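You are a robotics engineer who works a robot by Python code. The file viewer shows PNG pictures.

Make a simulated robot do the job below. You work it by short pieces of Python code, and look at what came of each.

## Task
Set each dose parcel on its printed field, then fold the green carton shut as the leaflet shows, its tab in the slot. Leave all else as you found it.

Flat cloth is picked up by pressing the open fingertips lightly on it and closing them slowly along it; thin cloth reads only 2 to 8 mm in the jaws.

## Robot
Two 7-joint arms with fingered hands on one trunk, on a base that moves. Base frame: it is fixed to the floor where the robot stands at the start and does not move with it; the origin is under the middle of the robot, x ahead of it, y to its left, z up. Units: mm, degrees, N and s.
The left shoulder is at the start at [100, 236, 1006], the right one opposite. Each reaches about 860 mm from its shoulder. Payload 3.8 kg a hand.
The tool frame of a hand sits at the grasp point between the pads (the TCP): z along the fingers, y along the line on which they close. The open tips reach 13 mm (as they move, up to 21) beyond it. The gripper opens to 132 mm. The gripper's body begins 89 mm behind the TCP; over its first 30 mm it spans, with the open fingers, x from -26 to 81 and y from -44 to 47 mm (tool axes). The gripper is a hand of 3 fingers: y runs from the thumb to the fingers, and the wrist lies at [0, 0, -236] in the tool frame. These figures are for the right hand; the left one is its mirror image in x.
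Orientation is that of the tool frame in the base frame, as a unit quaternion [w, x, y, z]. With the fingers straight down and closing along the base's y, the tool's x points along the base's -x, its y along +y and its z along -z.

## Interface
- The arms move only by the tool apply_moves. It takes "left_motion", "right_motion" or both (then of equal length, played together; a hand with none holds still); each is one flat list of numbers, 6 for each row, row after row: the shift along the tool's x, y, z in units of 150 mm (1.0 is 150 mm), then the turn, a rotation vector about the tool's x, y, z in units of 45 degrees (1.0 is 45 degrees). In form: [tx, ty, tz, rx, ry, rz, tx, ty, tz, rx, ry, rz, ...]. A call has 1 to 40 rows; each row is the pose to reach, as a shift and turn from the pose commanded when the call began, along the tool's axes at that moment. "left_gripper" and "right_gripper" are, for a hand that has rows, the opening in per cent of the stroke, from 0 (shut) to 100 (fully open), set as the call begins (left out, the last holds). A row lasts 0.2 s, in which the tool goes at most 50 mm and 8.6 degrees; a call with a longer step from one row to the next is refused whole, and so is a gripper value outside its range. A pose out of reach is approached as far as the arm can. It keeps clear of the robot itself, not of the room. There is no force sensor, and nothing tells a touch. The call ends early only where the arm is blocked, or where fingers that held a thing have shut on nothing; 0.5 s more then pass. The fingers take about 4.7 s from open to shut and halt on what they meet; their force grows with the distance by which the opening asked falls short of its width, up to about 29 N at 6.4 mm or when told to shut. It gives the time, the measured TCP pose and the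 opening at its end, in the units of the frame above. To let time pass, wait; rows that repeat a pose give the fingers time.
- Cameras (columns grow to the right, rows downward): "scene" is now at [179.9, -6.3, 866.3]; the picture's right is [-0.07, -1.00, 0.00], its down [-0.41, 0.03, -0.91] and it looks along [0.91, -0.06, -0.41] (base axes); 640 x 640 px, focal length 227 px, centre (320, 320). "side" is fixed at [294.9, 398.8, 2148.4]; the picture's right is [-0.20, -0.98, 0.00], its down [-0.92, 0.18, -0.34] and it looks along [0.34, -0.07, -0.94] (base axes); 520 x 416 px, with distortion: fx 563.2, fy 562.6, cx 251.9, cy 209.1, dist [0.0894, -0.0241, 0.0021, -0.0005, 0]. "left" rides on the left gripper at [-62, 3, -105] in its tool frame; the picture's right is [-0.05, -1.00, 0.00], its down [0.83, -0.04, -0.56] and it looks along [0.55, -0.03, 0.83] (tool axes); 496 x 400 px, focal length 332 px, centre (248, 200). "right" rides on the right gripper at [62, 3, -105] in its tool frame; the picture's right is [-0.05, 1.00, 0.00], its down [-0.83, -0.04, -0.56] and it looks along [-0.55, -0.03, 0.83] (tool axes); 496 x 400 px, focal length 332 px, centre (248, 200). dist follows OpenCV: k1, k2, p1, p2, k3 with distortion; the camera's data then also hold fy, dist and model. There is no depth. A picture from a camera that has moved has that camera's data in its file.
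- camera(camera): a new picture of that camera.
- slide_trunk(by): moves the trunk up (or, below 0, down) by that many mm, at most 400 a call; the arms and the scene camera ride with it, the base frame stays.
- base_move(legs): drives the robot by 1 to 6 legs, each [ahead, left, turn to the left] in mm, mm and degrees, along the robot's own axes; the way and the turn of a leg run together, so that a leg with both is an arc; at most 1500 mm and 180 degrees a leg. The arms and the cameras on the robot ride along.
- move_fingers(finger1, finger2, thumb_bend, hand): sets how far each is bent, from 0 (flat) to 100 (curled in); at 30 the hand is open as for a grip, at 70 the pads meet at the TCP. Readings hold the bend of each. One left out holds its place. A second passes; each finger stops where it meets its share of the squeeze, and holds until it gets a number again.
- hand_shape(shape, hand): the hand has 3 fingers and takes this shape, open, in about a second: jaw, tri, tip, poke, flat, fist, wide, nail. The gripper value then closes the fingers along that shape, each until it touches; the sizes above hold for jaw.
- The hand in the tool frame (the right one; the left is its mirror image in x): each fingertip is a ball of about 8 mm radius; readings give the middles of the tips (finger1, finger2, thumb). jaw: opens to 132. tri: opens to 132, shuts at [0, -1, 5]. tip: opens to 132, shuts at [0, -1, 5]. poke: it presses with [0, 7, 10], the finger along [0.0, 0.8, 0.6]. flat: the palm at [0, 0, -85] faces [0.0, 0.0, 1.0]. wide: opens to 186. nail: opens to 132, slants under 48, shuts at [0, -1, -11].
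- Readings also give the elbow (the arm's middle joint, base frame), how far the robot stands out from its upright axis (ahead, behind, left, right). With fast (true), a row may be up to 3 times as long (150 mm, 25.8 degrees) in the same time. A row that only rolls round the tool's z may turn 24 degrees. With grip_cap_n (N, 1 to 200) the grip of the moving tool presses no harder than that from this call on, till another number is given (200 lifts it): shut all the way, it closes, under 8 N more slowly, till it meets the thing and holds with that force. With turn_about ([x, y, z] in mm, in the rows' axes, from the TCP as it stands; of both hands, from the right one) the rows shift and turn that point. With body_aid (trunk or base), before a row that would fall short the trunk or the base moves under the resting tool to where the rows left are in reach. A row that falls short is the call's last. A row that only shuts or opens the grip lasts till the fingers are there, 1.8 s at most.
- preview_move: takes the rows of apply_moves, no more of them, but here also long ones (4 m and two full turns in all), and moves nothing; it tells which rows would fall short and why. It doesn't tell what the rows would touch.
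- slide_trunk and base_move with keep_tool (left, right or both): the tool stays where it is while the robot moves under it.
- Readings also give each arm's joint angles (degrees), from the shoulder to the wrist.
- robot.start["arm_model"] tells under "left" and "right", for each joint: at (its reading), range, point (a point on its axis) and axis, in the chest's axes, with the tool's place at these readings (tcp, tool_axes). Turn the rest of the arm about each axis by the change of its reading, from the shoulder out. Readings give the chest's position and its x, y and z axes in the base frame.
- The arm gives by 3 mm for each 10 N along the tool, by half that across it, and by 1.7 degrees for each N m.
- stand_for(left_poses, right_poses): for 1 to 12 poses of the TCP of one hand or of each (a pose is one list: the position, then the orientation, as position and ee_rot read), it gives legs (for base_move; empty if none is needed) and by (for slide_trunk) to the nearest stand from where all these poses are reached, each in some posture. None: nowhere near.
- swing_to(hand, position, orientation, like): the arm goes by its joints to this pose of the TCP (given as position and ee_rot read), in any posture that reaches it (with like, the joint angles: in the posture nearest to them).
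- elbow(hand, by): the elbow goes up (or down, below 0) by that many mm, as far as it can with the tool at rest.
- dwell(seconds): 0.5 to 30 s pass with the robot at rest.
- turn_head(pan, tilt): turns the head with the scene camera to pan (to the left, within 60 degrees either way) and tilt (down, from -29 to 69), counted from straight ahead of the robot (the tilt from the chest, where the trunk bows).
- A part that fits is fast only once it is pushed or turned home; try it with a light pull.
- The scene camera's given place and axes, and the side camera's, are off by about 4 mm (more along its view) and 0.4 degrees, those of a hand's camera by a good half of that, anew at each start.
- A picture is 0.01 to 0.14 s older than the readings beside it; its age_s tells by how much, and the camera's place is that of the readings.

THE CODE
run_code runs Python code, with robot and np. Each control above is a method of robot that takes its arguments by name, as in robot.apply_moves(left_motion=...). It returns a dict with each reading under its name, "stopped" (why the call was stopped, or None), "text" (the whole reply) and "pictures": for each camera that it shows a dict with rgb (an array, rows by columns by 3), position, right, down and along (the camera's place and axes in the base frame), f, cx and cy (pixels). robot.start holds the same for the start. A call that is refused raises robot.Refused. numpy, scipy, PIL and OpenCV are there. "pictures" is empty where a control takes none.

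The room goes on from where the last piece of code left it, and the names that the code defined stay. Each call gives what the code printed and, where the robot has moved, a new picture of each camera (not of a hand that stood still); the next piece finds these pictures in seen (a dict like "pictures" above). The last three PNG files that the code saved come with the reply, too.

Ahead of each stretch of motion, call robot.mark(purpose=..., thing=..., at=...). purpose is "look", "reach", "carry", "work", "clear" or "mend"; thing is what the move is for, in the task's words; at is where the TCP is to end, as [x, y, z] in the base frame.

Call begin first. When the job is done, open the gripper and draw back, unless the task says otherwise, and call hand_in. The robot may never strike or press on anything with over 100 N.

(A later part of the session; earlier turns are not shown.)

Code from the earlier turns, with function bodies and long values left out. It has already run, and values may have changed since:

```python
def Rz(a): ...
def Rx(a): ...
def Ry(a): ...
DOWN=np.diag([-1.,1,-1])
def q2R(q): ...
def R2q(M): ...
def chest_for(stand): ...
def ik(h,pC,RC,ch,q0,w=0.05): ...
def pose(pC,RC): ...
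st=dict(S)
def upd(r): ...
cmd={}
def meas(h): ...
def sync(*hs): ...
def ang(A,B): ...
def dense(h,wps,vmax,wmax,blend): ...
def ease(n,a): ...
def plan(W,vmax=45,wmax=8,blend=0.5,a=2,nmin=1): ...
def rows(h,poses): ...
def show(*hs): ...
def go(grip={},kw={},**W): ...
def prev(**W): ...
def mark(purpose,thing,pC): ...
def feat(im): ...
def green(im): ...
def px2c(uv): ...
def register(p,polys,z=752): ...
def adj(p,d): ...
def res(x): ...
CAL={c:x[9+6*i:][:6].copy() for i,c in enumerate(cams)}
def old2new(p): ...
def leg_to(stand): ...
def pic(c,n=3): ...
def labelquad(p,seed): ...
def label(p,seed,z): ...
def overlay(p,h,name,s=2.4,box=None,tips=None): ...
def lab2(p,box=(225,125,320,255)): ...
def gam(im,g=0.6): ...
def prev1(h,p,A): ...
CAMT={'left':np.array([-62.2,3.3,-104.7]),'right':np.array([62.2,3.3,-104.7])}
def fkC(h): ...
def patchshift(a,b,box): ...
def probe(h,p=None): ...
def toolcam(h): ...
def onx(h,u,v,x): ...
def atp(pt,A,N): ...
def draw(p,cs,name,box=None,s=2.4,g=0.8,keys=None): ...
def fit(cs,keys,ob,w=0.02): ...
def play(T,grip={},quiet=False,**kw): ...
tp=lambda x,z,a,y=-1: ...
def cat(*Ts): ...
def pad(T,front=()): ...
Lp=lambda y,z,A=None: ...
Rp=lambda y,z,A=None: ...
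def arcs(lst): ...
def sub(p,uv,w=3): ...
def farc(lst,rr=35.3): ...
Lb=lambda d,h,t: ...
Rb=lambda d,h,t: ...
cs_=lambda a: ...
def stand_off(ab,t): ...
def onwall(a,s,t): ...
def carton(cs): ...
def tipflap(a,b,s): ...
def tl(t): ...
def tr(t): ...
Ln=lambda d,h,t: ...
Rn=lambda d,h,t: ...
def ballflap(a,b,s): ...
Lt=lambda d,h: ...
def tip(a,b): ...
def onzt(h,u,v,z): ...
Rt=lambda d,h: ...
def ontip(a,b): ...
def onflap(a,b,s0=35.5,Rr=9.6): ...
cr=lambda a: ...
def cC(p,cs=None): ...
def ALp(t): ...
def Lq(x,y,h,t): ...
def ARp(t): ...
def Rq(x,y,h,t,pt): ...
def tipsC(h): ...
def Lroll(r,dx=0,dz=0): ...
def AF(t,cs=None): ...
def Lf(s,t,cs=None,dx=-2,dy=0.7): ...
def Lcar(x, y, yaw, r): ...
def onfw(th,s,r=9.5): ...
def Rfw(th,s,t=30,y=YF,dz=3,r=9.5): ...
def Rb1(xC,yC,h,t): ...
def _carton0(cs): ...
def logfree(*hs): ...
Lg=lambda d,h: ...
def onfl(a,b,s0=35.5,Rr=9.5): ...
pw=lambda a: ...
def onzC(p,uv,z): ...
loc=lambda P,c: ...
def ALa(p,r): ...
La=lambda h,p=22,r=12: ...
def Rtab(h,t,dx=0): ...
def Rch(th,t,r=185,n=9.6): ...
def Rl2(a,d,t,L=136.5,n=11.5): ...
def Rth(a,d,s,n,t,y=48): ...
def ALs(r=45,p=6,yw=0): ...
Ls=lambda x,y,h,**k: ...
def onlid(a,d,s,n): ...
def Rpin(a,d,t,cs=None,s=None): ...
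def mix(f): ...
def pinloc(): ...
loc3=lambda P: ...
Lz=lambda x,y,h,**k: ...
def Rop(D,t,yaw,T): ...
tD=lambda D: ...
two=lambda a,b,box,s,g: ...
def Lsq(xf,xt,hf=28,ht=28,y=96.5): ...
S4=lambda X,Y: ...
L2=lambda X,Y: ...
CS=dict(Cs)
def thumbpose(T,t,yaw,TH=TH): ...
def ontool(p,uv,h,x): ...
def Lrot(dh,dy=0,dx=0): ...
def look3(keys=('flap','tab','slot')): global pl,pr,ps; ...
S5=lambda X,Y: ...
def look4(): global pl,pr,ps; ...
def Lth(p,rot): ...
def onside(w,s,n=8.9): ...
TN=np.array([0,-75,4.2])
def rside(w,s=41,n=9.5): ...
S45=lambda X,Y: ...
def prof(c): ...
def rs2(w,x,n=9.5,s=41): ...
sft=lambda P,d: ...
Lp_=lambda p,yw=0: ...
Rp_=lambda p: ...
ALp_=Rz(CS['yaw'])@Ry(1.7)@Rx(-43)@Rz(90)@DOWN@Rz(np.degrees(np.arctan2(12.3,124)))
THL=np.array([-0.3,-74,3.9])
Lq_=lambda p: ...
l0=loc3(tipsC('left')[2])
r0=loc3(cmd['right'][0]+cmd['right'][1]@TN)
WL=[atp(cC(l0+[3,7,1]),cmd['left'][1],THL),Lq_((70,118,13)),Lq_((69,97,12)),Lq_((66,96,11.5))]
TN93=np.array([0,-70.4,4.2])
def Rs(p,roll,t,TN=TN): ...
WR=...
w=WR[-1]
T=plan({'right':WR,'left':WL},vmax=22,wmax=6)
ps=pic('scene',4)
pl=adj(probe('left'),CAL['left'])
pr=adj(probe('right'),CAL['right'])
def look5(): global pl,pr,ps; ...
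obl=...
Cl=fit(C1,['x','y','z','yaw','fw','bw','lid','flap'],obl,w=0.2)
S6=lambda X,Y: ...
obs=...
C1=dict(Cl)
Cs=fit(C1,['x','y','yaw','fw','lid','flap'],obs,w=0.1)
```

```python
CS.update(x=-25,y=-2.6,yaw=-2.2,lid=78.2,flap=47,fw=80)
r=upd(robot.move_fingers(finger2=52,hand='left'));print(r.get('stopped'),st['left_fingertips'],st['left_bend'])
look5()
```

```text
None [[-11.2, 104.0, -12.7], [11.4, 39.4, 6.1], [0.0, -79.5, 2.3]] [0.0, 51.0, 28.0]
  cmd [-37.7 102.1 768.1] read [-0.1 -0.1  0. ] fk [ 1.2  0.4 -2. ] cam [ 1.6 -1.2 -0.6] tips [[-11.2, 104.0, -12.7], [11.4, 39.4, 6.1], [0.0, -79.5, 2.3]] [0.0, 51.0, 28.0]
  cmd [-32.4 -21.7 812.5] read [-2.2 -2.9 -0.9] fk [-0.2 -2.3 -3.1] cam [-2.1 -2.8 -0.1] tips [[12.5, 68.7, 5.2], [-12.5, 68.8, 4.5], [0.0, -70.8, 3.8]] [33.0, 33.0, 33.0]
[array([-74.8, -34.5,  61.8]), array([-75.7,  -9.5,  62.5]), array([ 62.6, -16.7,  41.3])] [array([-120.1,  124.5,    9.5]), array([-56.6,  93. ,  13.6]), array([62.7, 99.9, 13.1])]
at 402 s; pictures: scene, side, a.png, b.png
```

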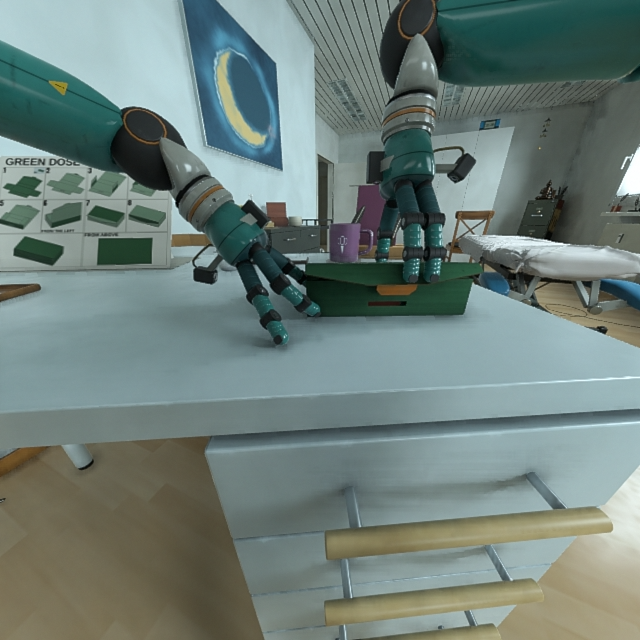

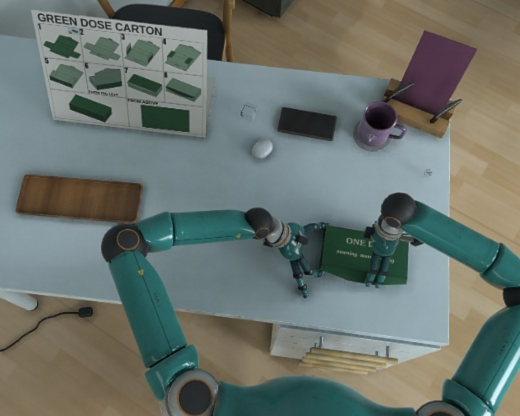

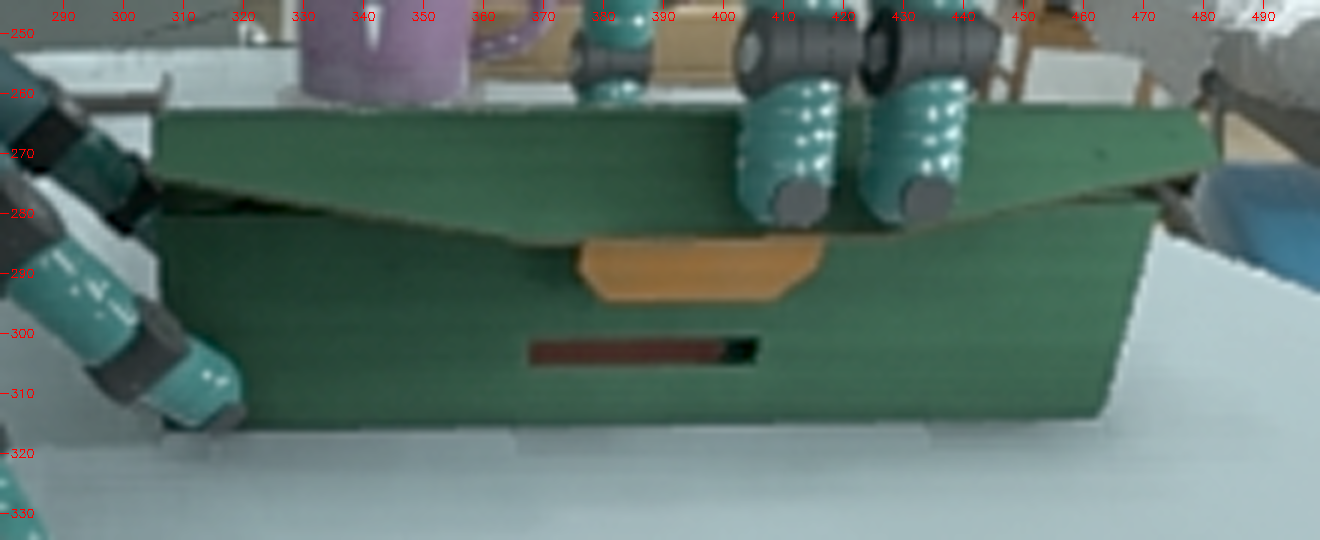

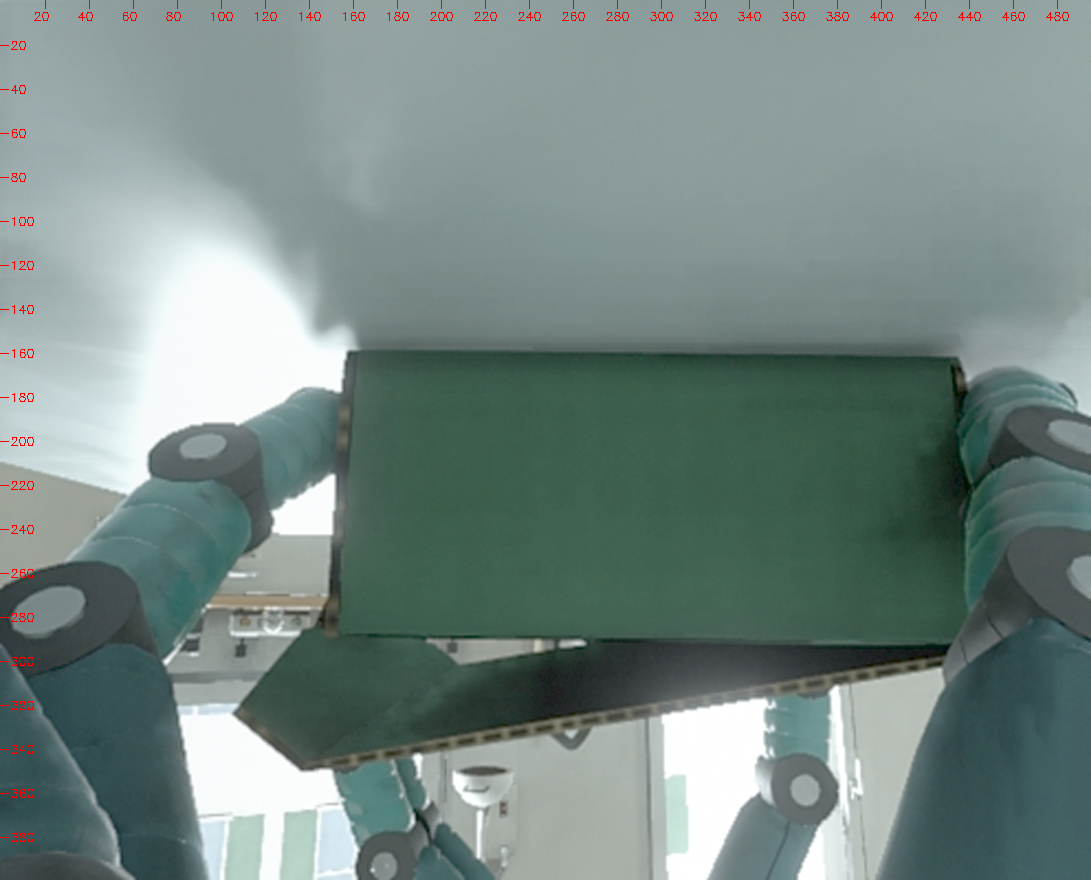

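```python
CS.update(x=-24.7,y=-2.8,yaw=-3.1,fw=90)
ex_=Rz(CS['yaw'])@np.array([1.,0,0]);ey_=Rz(CS['yaw'])@np.array([0,1.,0])
def Rg(g,T,t,yw): return atp(T,Rz(yw)@Ry(-t)@Rz(90)@DOWN,np.array([0,-(1.32*g+17)/2-0.5,4.2]))
Tb=cmd['right'][0]+cmd['right'][1]@TN93;print(loc3(Tb))
fs=[0.05,0.17,0.32,0.48,0.64,0.79,0.92,1.0];gs=[91,90]+[90]*6
TR=[Rg(g,Tb+1.8*f*ex_,-9+10.5*f,-3*f) for f,g in zip(fs,gs)]
mark('work','green carton lid and flap',TR[-1][0])
play({'right':TR},grip={'right':90})
look5()
```

```text
[ 62.1 -15.6  41. ]
right pos [-31.1 -18.5 799.7] err [-1.  -0.3 -0. ] ang 0.2 gap 119.0 q [110.1, 62.7, -67.0, 112.7, 91.3, -92.5, -101.7]
  cmd [-37.7 102.1 768.1] read [-0.5 -1.1 -0.5] fk [ 1.2  0.6 -2. ] cam [0.4 0.3 0.9] tips [[-11.2, 104.0, -12.7], [11.9, 39.7, 7.4], [0.0, -79.5, 2.3]] [0.0, 50.0, 29.0]
  cmd [-30.1 -18.2 799.7] read [-1.  -0.3 -0. ] fk [-0.5  0.4 -2.5] cam [-0.6  0.3  1.1] tips [[11.9, 68.1, 5.0], [-11.6, 68.1, 4.4], [-0.1, -68.8, 4.7]] [34.0, 34.0, 34.0]
[array([-72.5, -27.7,  36.6]), array([-72.5,  -4.2,  37.2]), array([ 64.3, -15.5,  40.5])] [array([-122.3,  122.8,    9.5]), array([-58.7,  91. ,  13. ]), array([ 60.8, 101. ,  13.1])]
at 404 s; pictures: scene, right, side, a.png, b.png
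```

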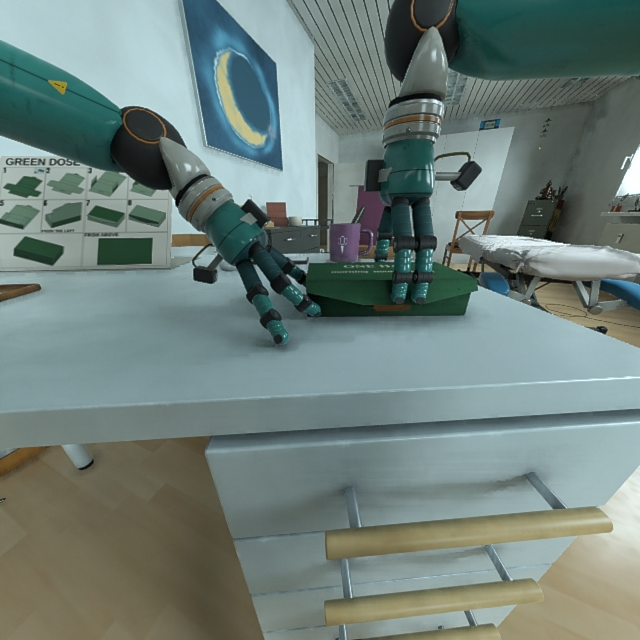

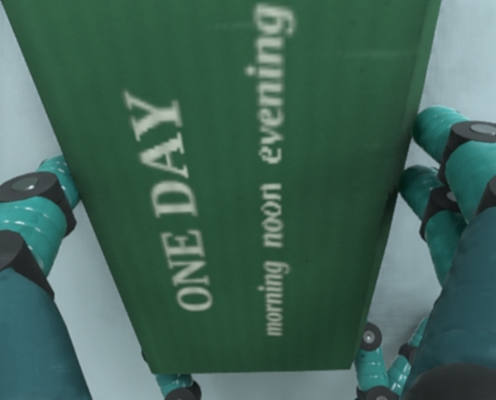

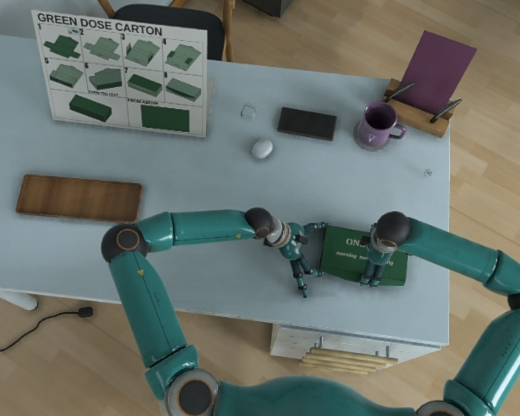

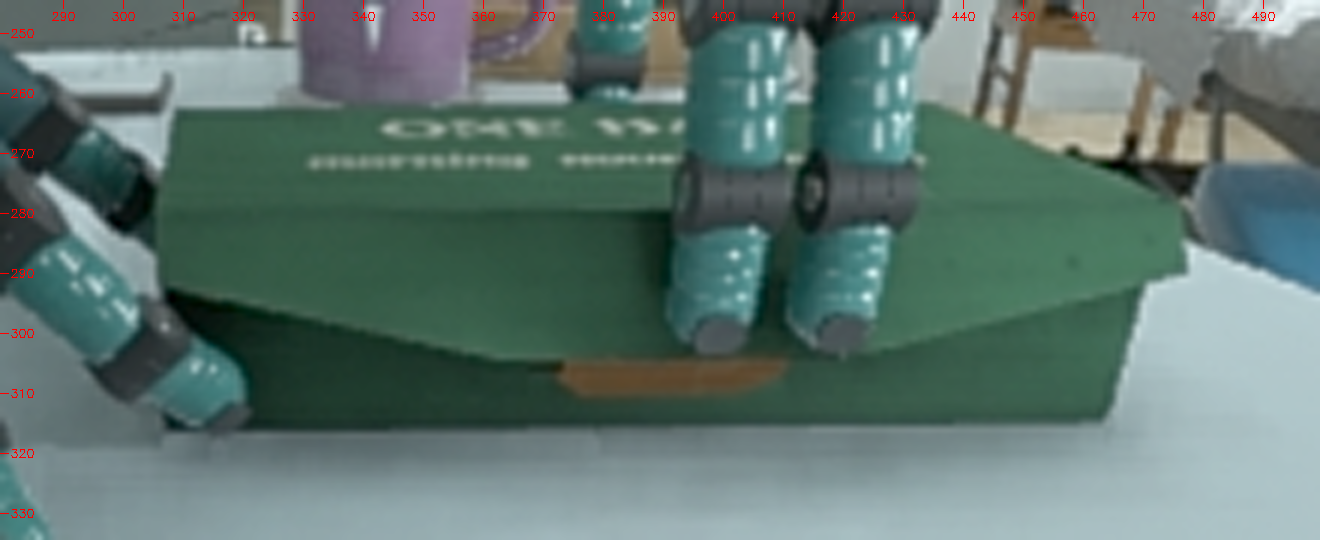

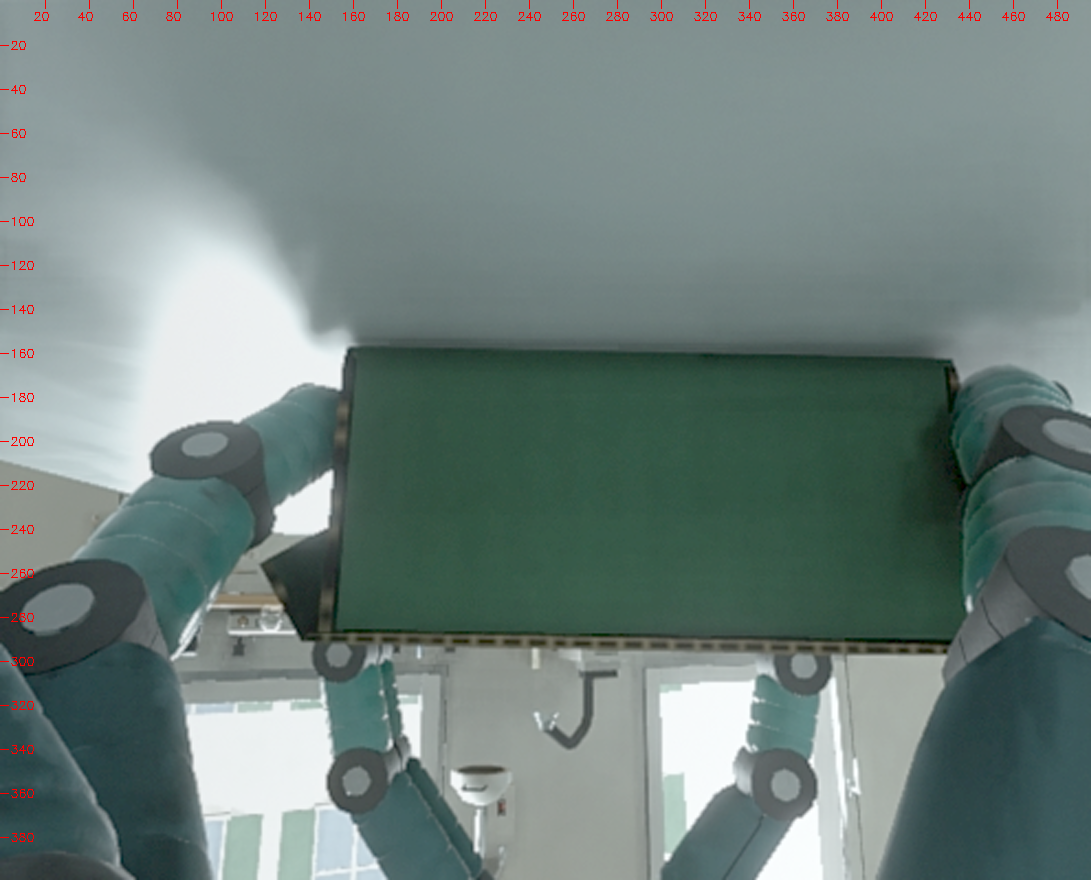

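```python
ps=pic('scene',8);pl=pic('left',4)
draw(ps,CS,'a.png',box=(350,285,430,325),s=16,g=0.7,keys=['none'])
draw(pl,CS,'c.png',box=(100,220,180,300),s=11,g=0.45,keys=['none'])
```

```text
at 404 s; pictures: a.png, c.png
```

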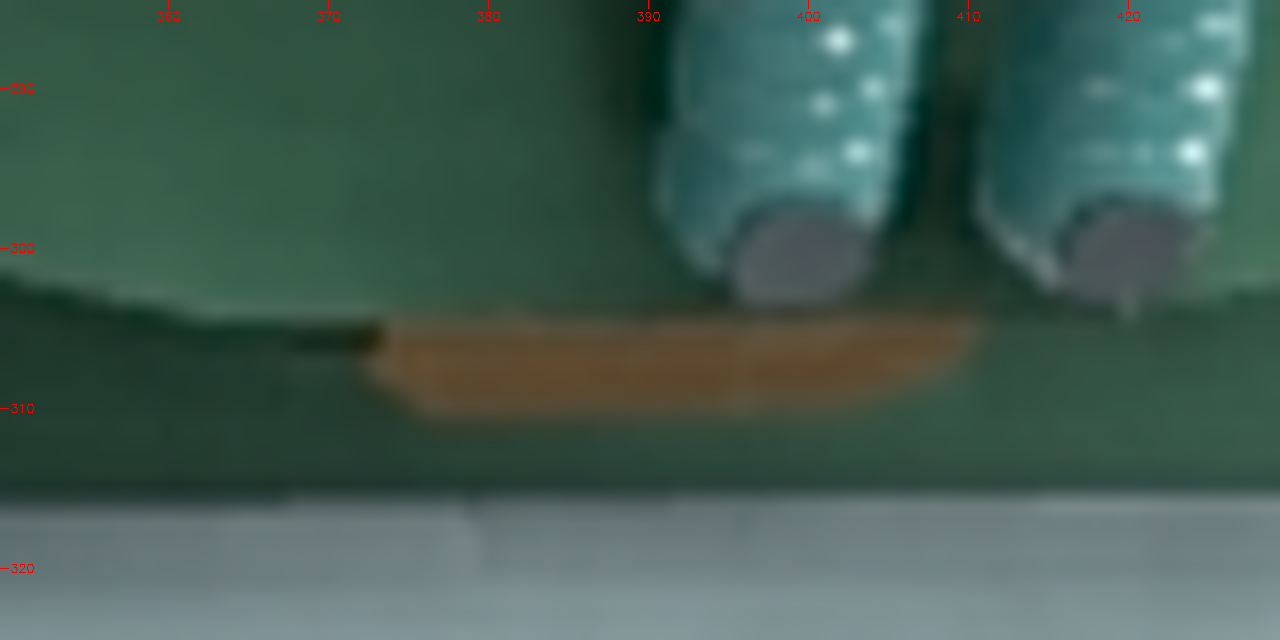

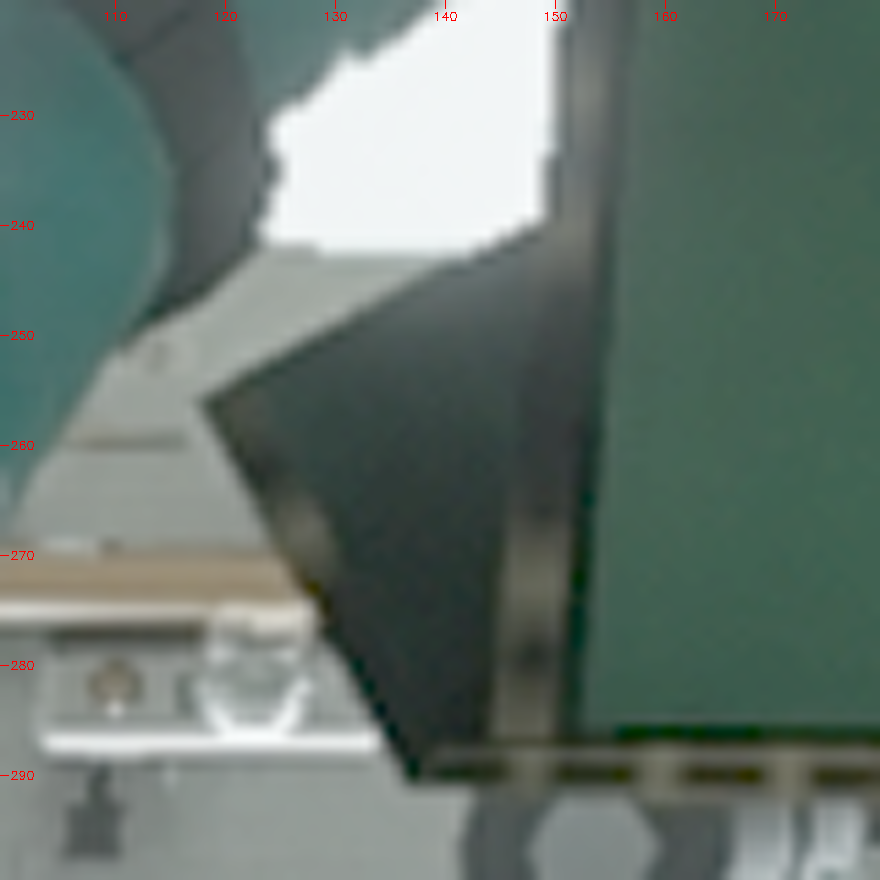

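```python
Tb=cmd['right'][0]+cmd['right'][1]@np.array([0,-(1.32*90+17)/2-0.5,4.2])
TR=[Rg(90,Tb,t,-3) for t in(0.9,0.4)]
mark('work','green carton tab',TR[-1][0])
play({'right':TR})
def look6():
    global ps,pl,pr
    ps=pic('scene');ps=pic('scene',6);pl=pic('left');pr=adj(probe('right'),CAL['right'])
    print([loc3(t) for t in tipsC('right')])
    draw(ps,CS,'a.png',box=(350,285,430,325),s=14,g=0.7,keys=['none'])
    draw(pl,CS,'c.png',box=(100,225,180,310),s=9,g=0.45,keys=['none'])
look6()
```

```text
right pos [-31.9 -18.1 799.7] err [-1.9  0.1 -1.3] ang 0.1 gap 119.6 q [110.1, 62.5, -66.9, 111.5, 92.3, -92.8, -102.5]
  cmd [-30.  -18.2 801. ] read [-1.9  0.1 -1.3] fk [ 0.5 -0.1 -3.3] cam [-0.5 -0.8 -0.6] tips [[11.9, 68.1, 5.0], [-11.6, 68.1, 4.4], [-0.1, -68.8, 4.7]] [34.0, 34.0, 34.0]
[array([-72.5, -27.7,  39.2]), array([-72.6,  -4.2,  39.8]), array([ 64.3, -15.5,  40.5])]
at 405 s; pictures: scene, side, a.png, c.png
```

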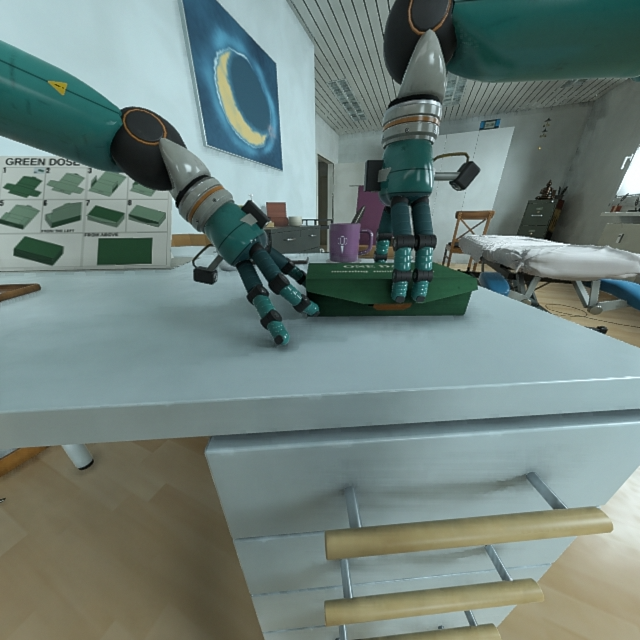

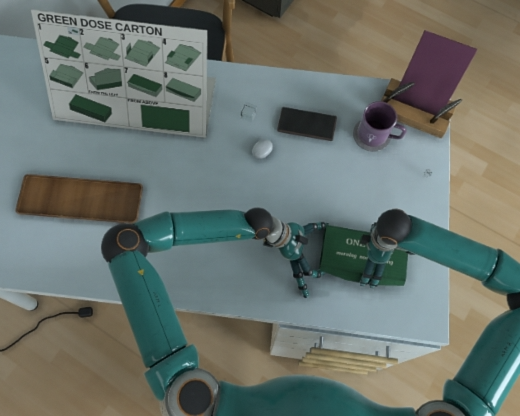

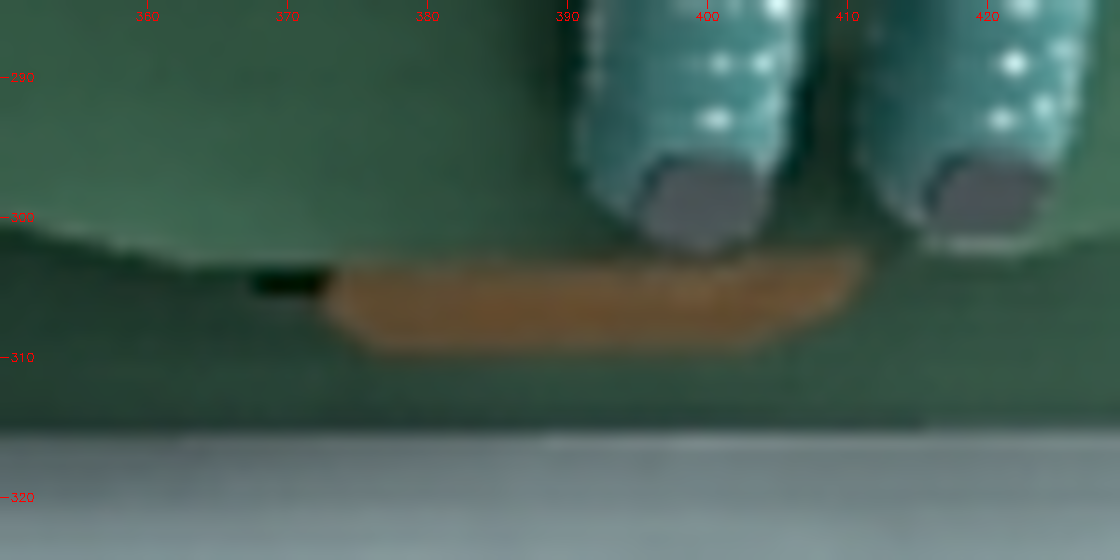

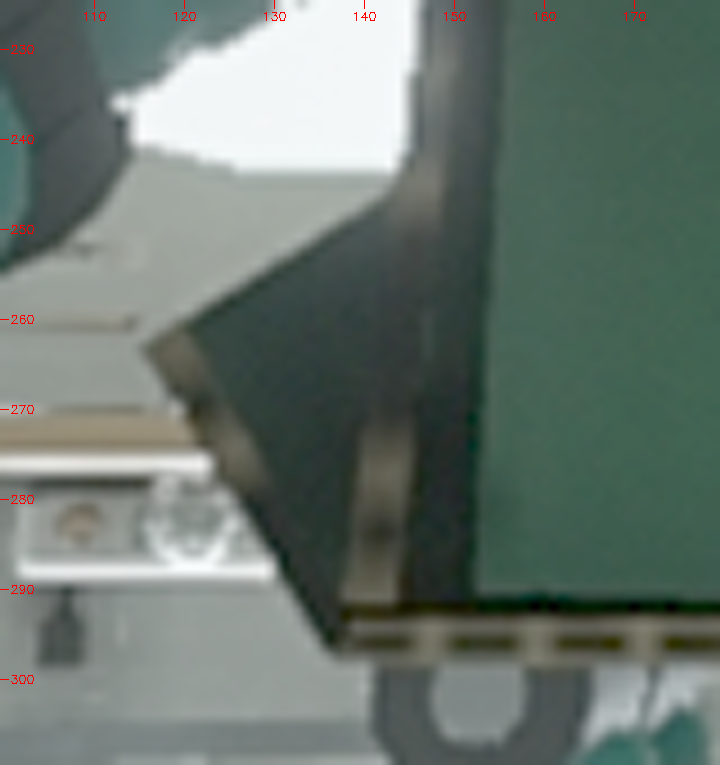

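```python
TR=[Rg(88,Tb,0.2,-3),Rg(87.4,Tb,0.0,-3)]
play({'right':TR},grip={'right':87.4})
look6()
```

```text
right pos [-28.6 -18.9 801.2] err [-0.3 -0.6 -0.3] ang 0.2 gap 113.8 q [110.2, 62.3, -66.8, 110.7, 92.7, -93.1, -103.2]
  cmd [-28.3 -18.3 801.5] read [-0.3 -0.6 -0.3] fk [ 0.5 -0.1 -2.7] cam [-1.  -0.1  0.9] tips [[12.1, 63.6, 5.8], [-12.7, 64.5, 5.9], [0.5, -63.8, 5.4]] [36.0, 36.0, 35.0]
[array([-66.3, -27.9,  39.4]), array([-67.3,  -3.1,  39.3]), array([ 61. , -16.1,  39.8])]
at 406 s; pictures: scene, right, side, a.png, c.png
```

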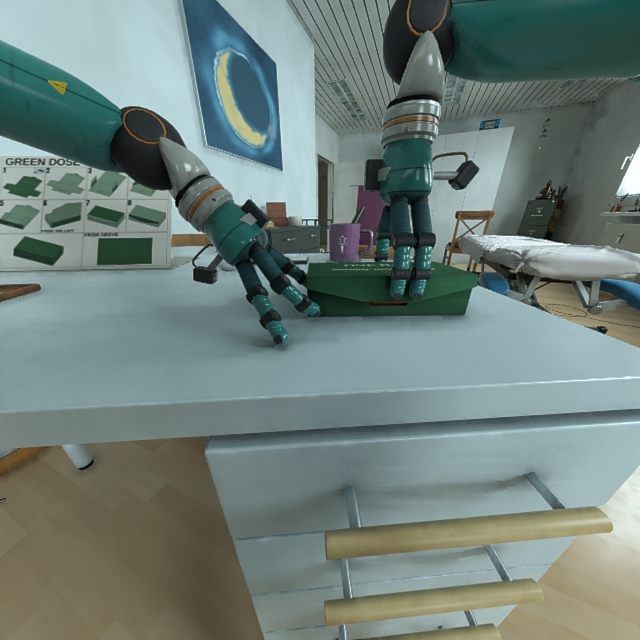

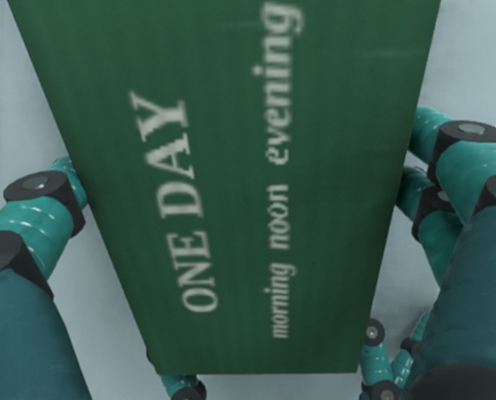

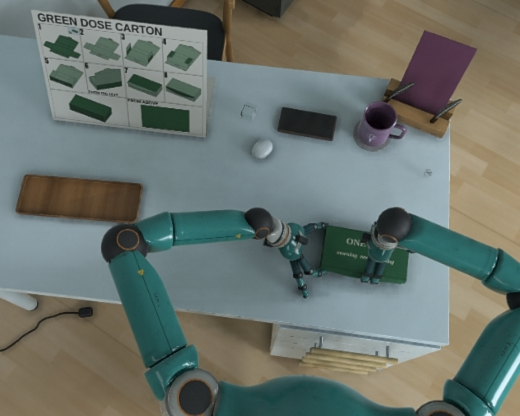

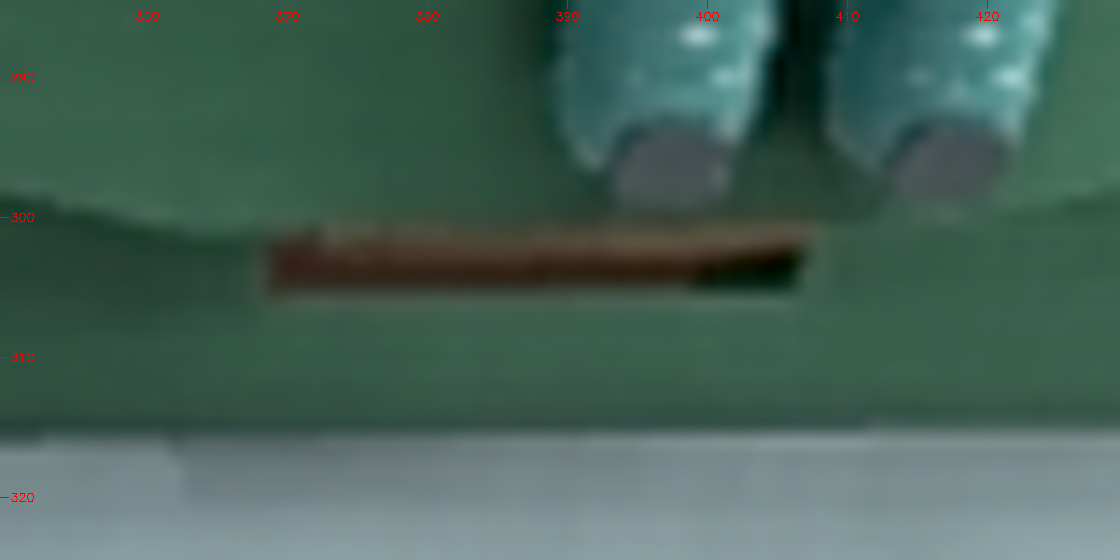

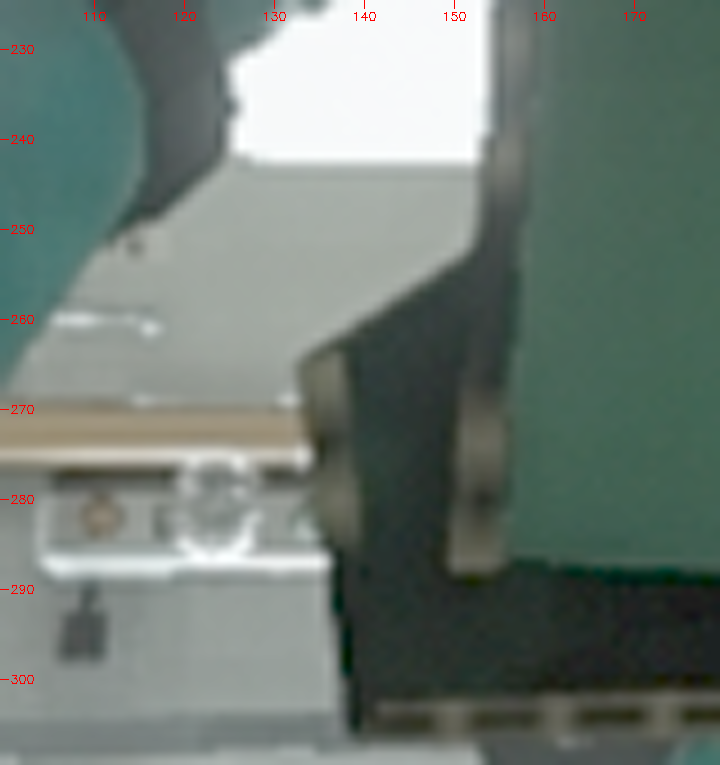

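```python
TR=[Rg(87.4,Tb,0.7,-3),Rg(87.4,Tb,1.4,-3)]
play({'right':TR})
look6()
```

```text
right pos [-28.5 -18.7 799.4] err [-0.2 -0.4 -0.5] ang 0.2 gap 113.3 q [111.6, 63.0, -68.6, 111.9, 92.2, -91.6, -102.1]
  cmd [-28.4 -18.3 799.9] read [-0.2 -0.4 -0.5] fk [ 1.   0.1 -0.3] cam [-0.6 -0.1 -2.1] tips [[12.1, 64.9, 5.7], [-11.9, 64.6, 5.5], [0.8, -65.6, 3.5]] [35.0, 35.0, 36.0]
[array([-67.6, -27.9,  36.3]), array([-67.3,  -3.9,  36.5]), array([ 62.8, -16.4,  41.7])]
at 407 s; pictures: scene, side, a.png, c.png
```

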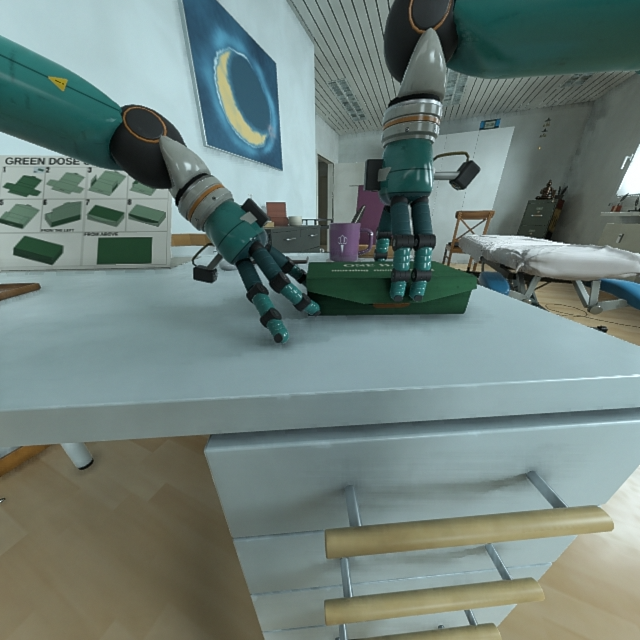

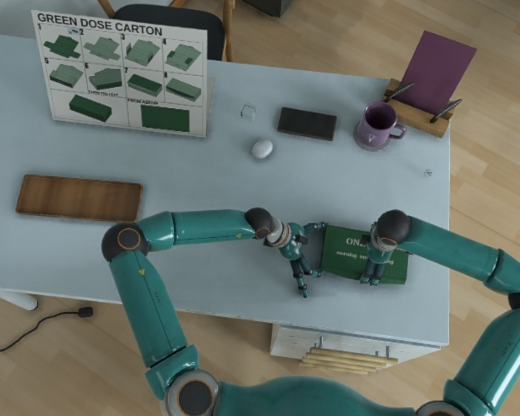

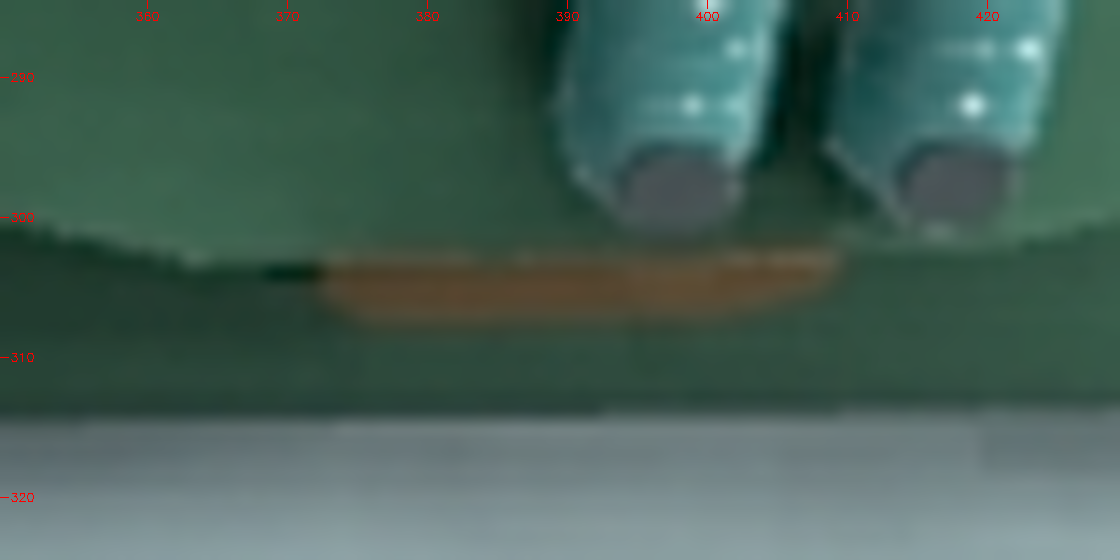

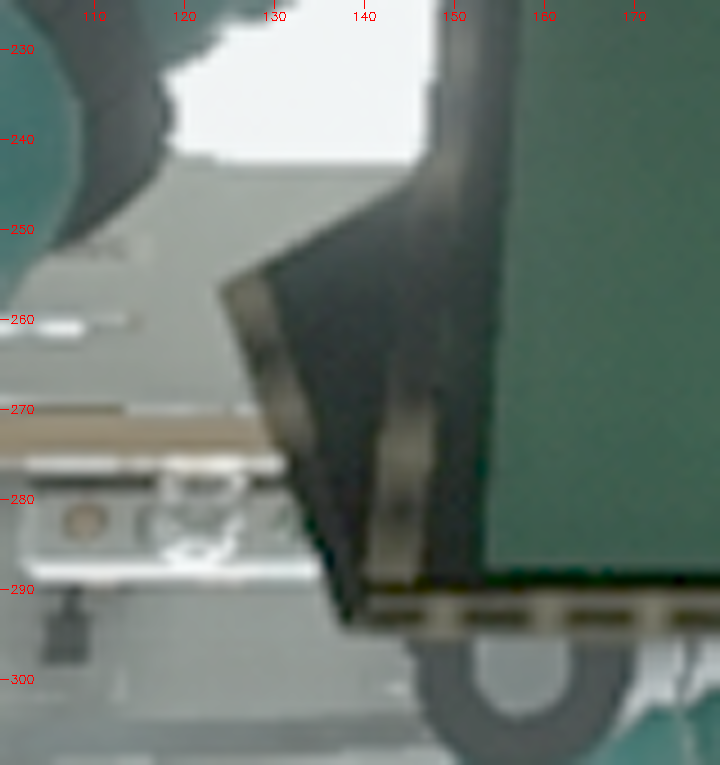

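```python
TR=[Rg(87.4,Tb,0.6,-3),Rg(87.4,Tb,0.0,-3)]
mark('mend','green carton tab',TR[-1][0])
play({'right':TR})
look6()
```

```text
right pos [-30.1 -18.8 801.4] err [-1.8 -0.5 -0.1] ang 0.1 gap 113.9 q [111.7, 62.8, -68.4, 111.0, 93.3, -92.1, -102.9]
  cmd [-28.3 -18.3 801.5] read [-1.8 -0.5 -0.1] fk [ 0.5  0.1 -0.3] cam [-0.6 -0.6 -0.4] tips [[10.9, 65.1, 5.3], [-12.3, 66.5, 4.6], [0.8, -65.6, 3.5]] [35.0, 35.0, 35.0]
[array([-67.8, -26.7,  39.9]), array([-69.3,  -3.5,  40.6]), array([ 62.8, -16.4,  41.7])]
at 408 s; pictures: scene, side, a.png, c.png
```

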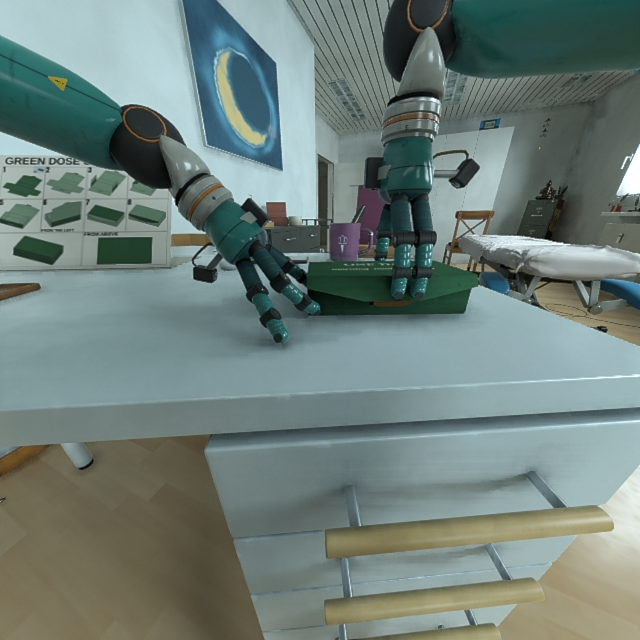

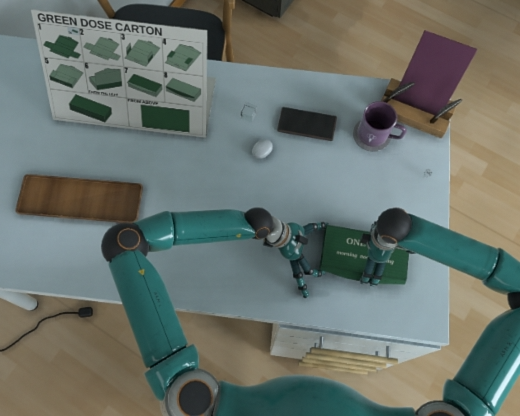

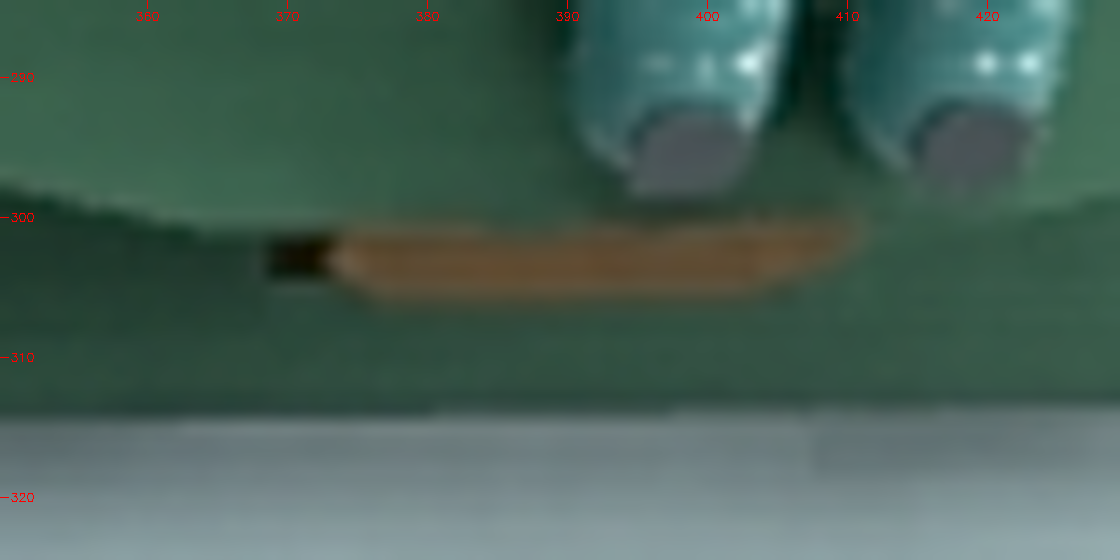

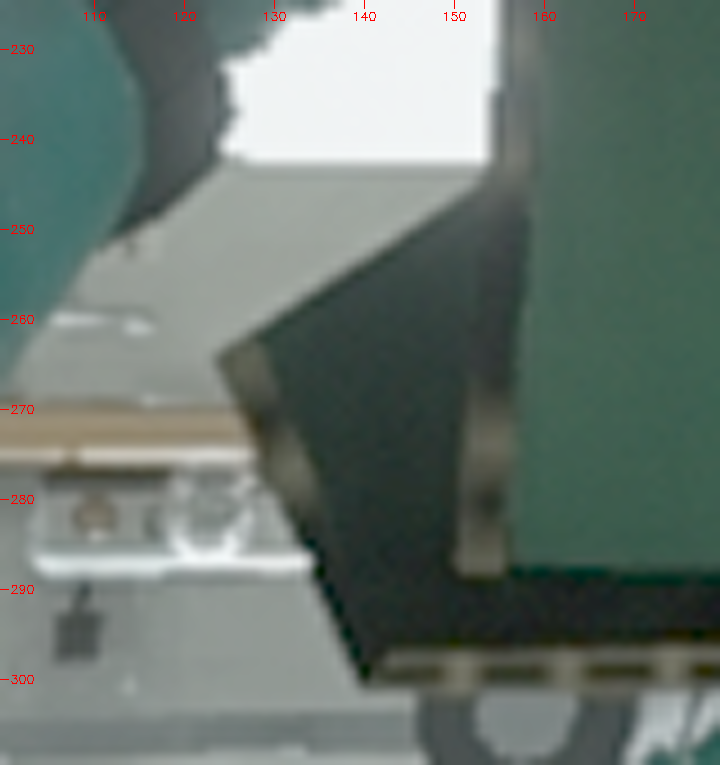

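```python
TR=[Rg(84,Tb,0.2,-3),Rg(82.5,Tb,1.1,-3),Rg(82.5,Tb,2.0,-3),Rg(82.5,Tb,2.6,-3)]
mark('work','green carton tab',TR[-1][0])
play({'right':TR},grip={'right':82.5})
look6()
```

```text
right pos [-26.2 -17.9 799.6] err [-1.   0.6  1. ] ang 0.5 gap 107.5 q [111.5, 63.0, -68.6, 112.3, 91.3, -91.4, -101.7]
  cmd [-25.2 -18.5 798.6] read [-1.   0.6  1. ] fk [-0.6  0.6  0.2] cam [-0.7 -1.   1.5] tips [[11.5, 61.7, 6.8], [-11.8, 60.9, 6.0], [-0.3, -60.9, 4.7]] [38.0, 38.0, 38.0]
[array([-61. , -27.3,  32.7]), array([-60.2,  -4. ,  33.6]), array([ 61.4, -15.3,  40.4])]
at 409 s; pictures: scene, right, side, a.png, c.png
```

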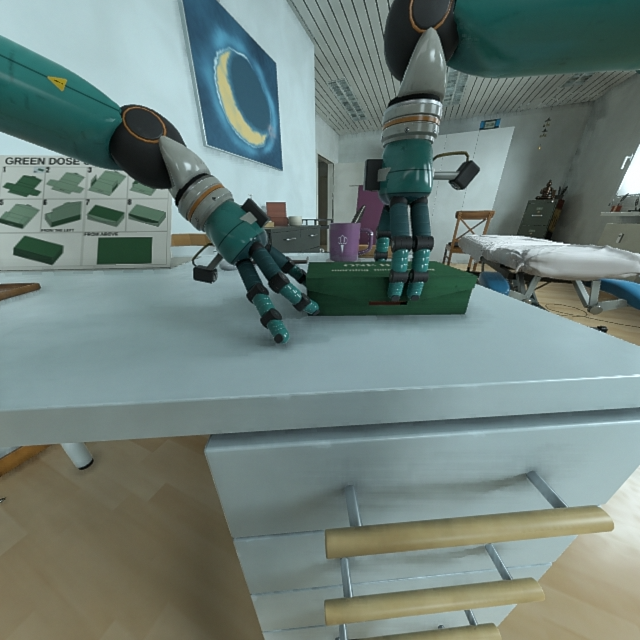

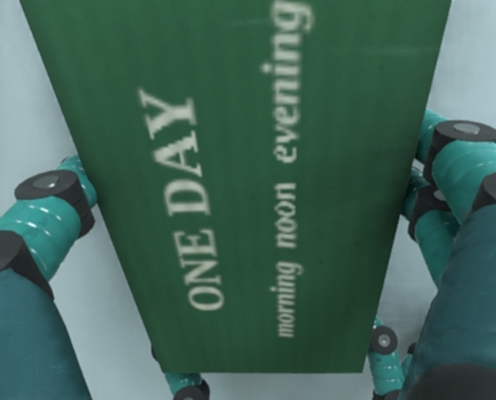

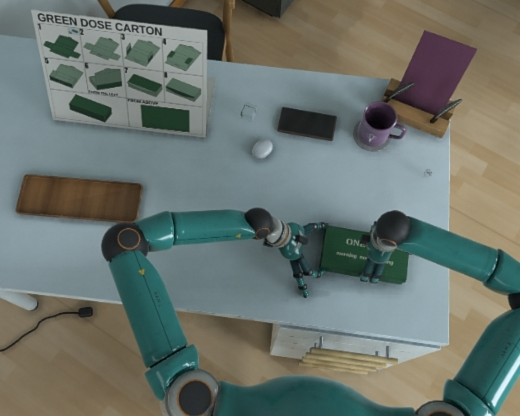

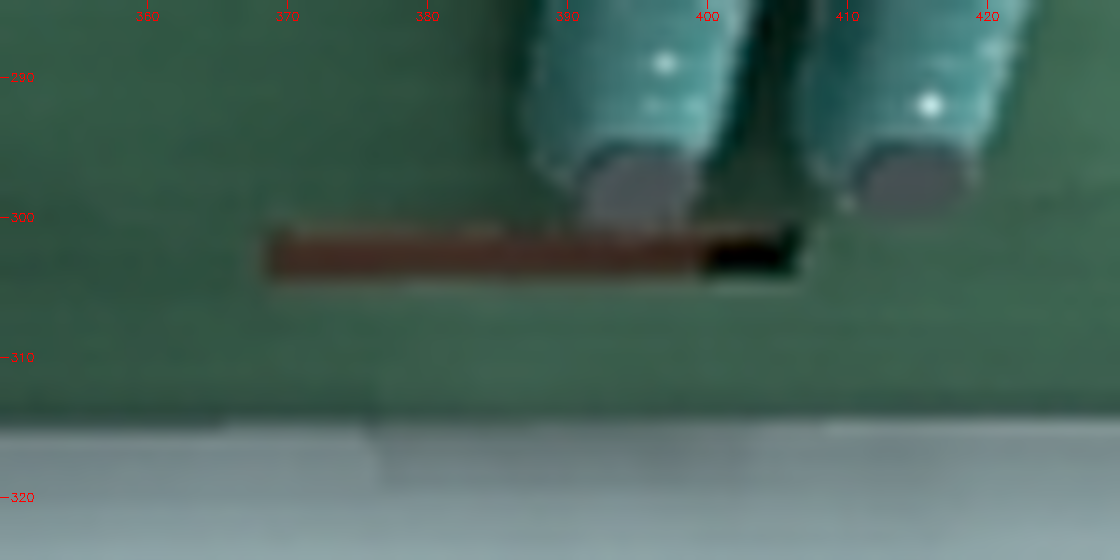

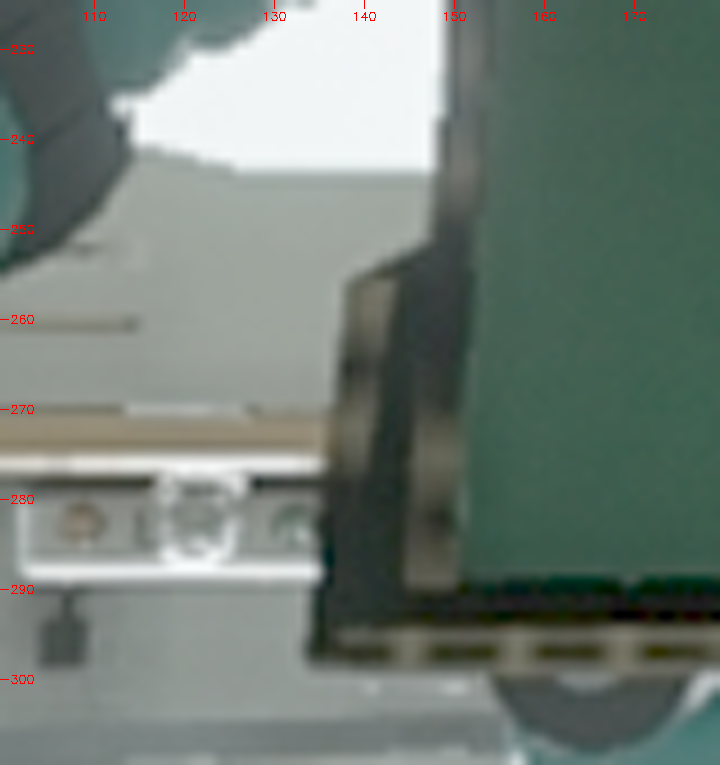

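```python
TR=[Rg(82.5,Tb,3.4,-3),Rg(82.5,Tb,4.2,-3)]
play({'right':TR})
ps0=pic('scene',6);pl0=pic('left')
TR=[Rg(81,Tb,4.6,-3),Rg(81,Tb,5.0,-3)]
play({'right':TR},grip={'right':78})
look6()
draw(pl,CS,'b.png',s=2.2,g=0.5,keys=['none'])
```

```text
right pos [-28.4 -18.7 796.4] err [-3.2 -0.3 -0.4] ang 0.2 gap 107.6 q [111.2, 63.4, -68.8, 114.2, 89.1, -90.7, -100.2]
right pos [-25.5 -20.1 795.9] err [-1.3 -1.6 -0.1] ang 0.3 gap 103.7 q [111.1, 63.6, -68.8, 114.6, 88.5, -90.4, -100.0]
  cmd [-24.2 -18.5 796. ] read [-1.3 -1.6 -0.1] fk [-0.6  0.  -0.2] cam [-2.5  0.9 -0.2] tips [[12.2, 58.9, 5.1], [-12.2, 59.4, 5.7], [0.5, -60.4, 5.2]] [39.0, 39.0, 39.0]
[array([-56.9, -28. ,  29.5]), array([-57.4,  -3.6,  28.9]), array([ 62. , -16.1,  39.8])]
at 411 s; pictures: scene, right, side, a.png, c.png, b.png
```

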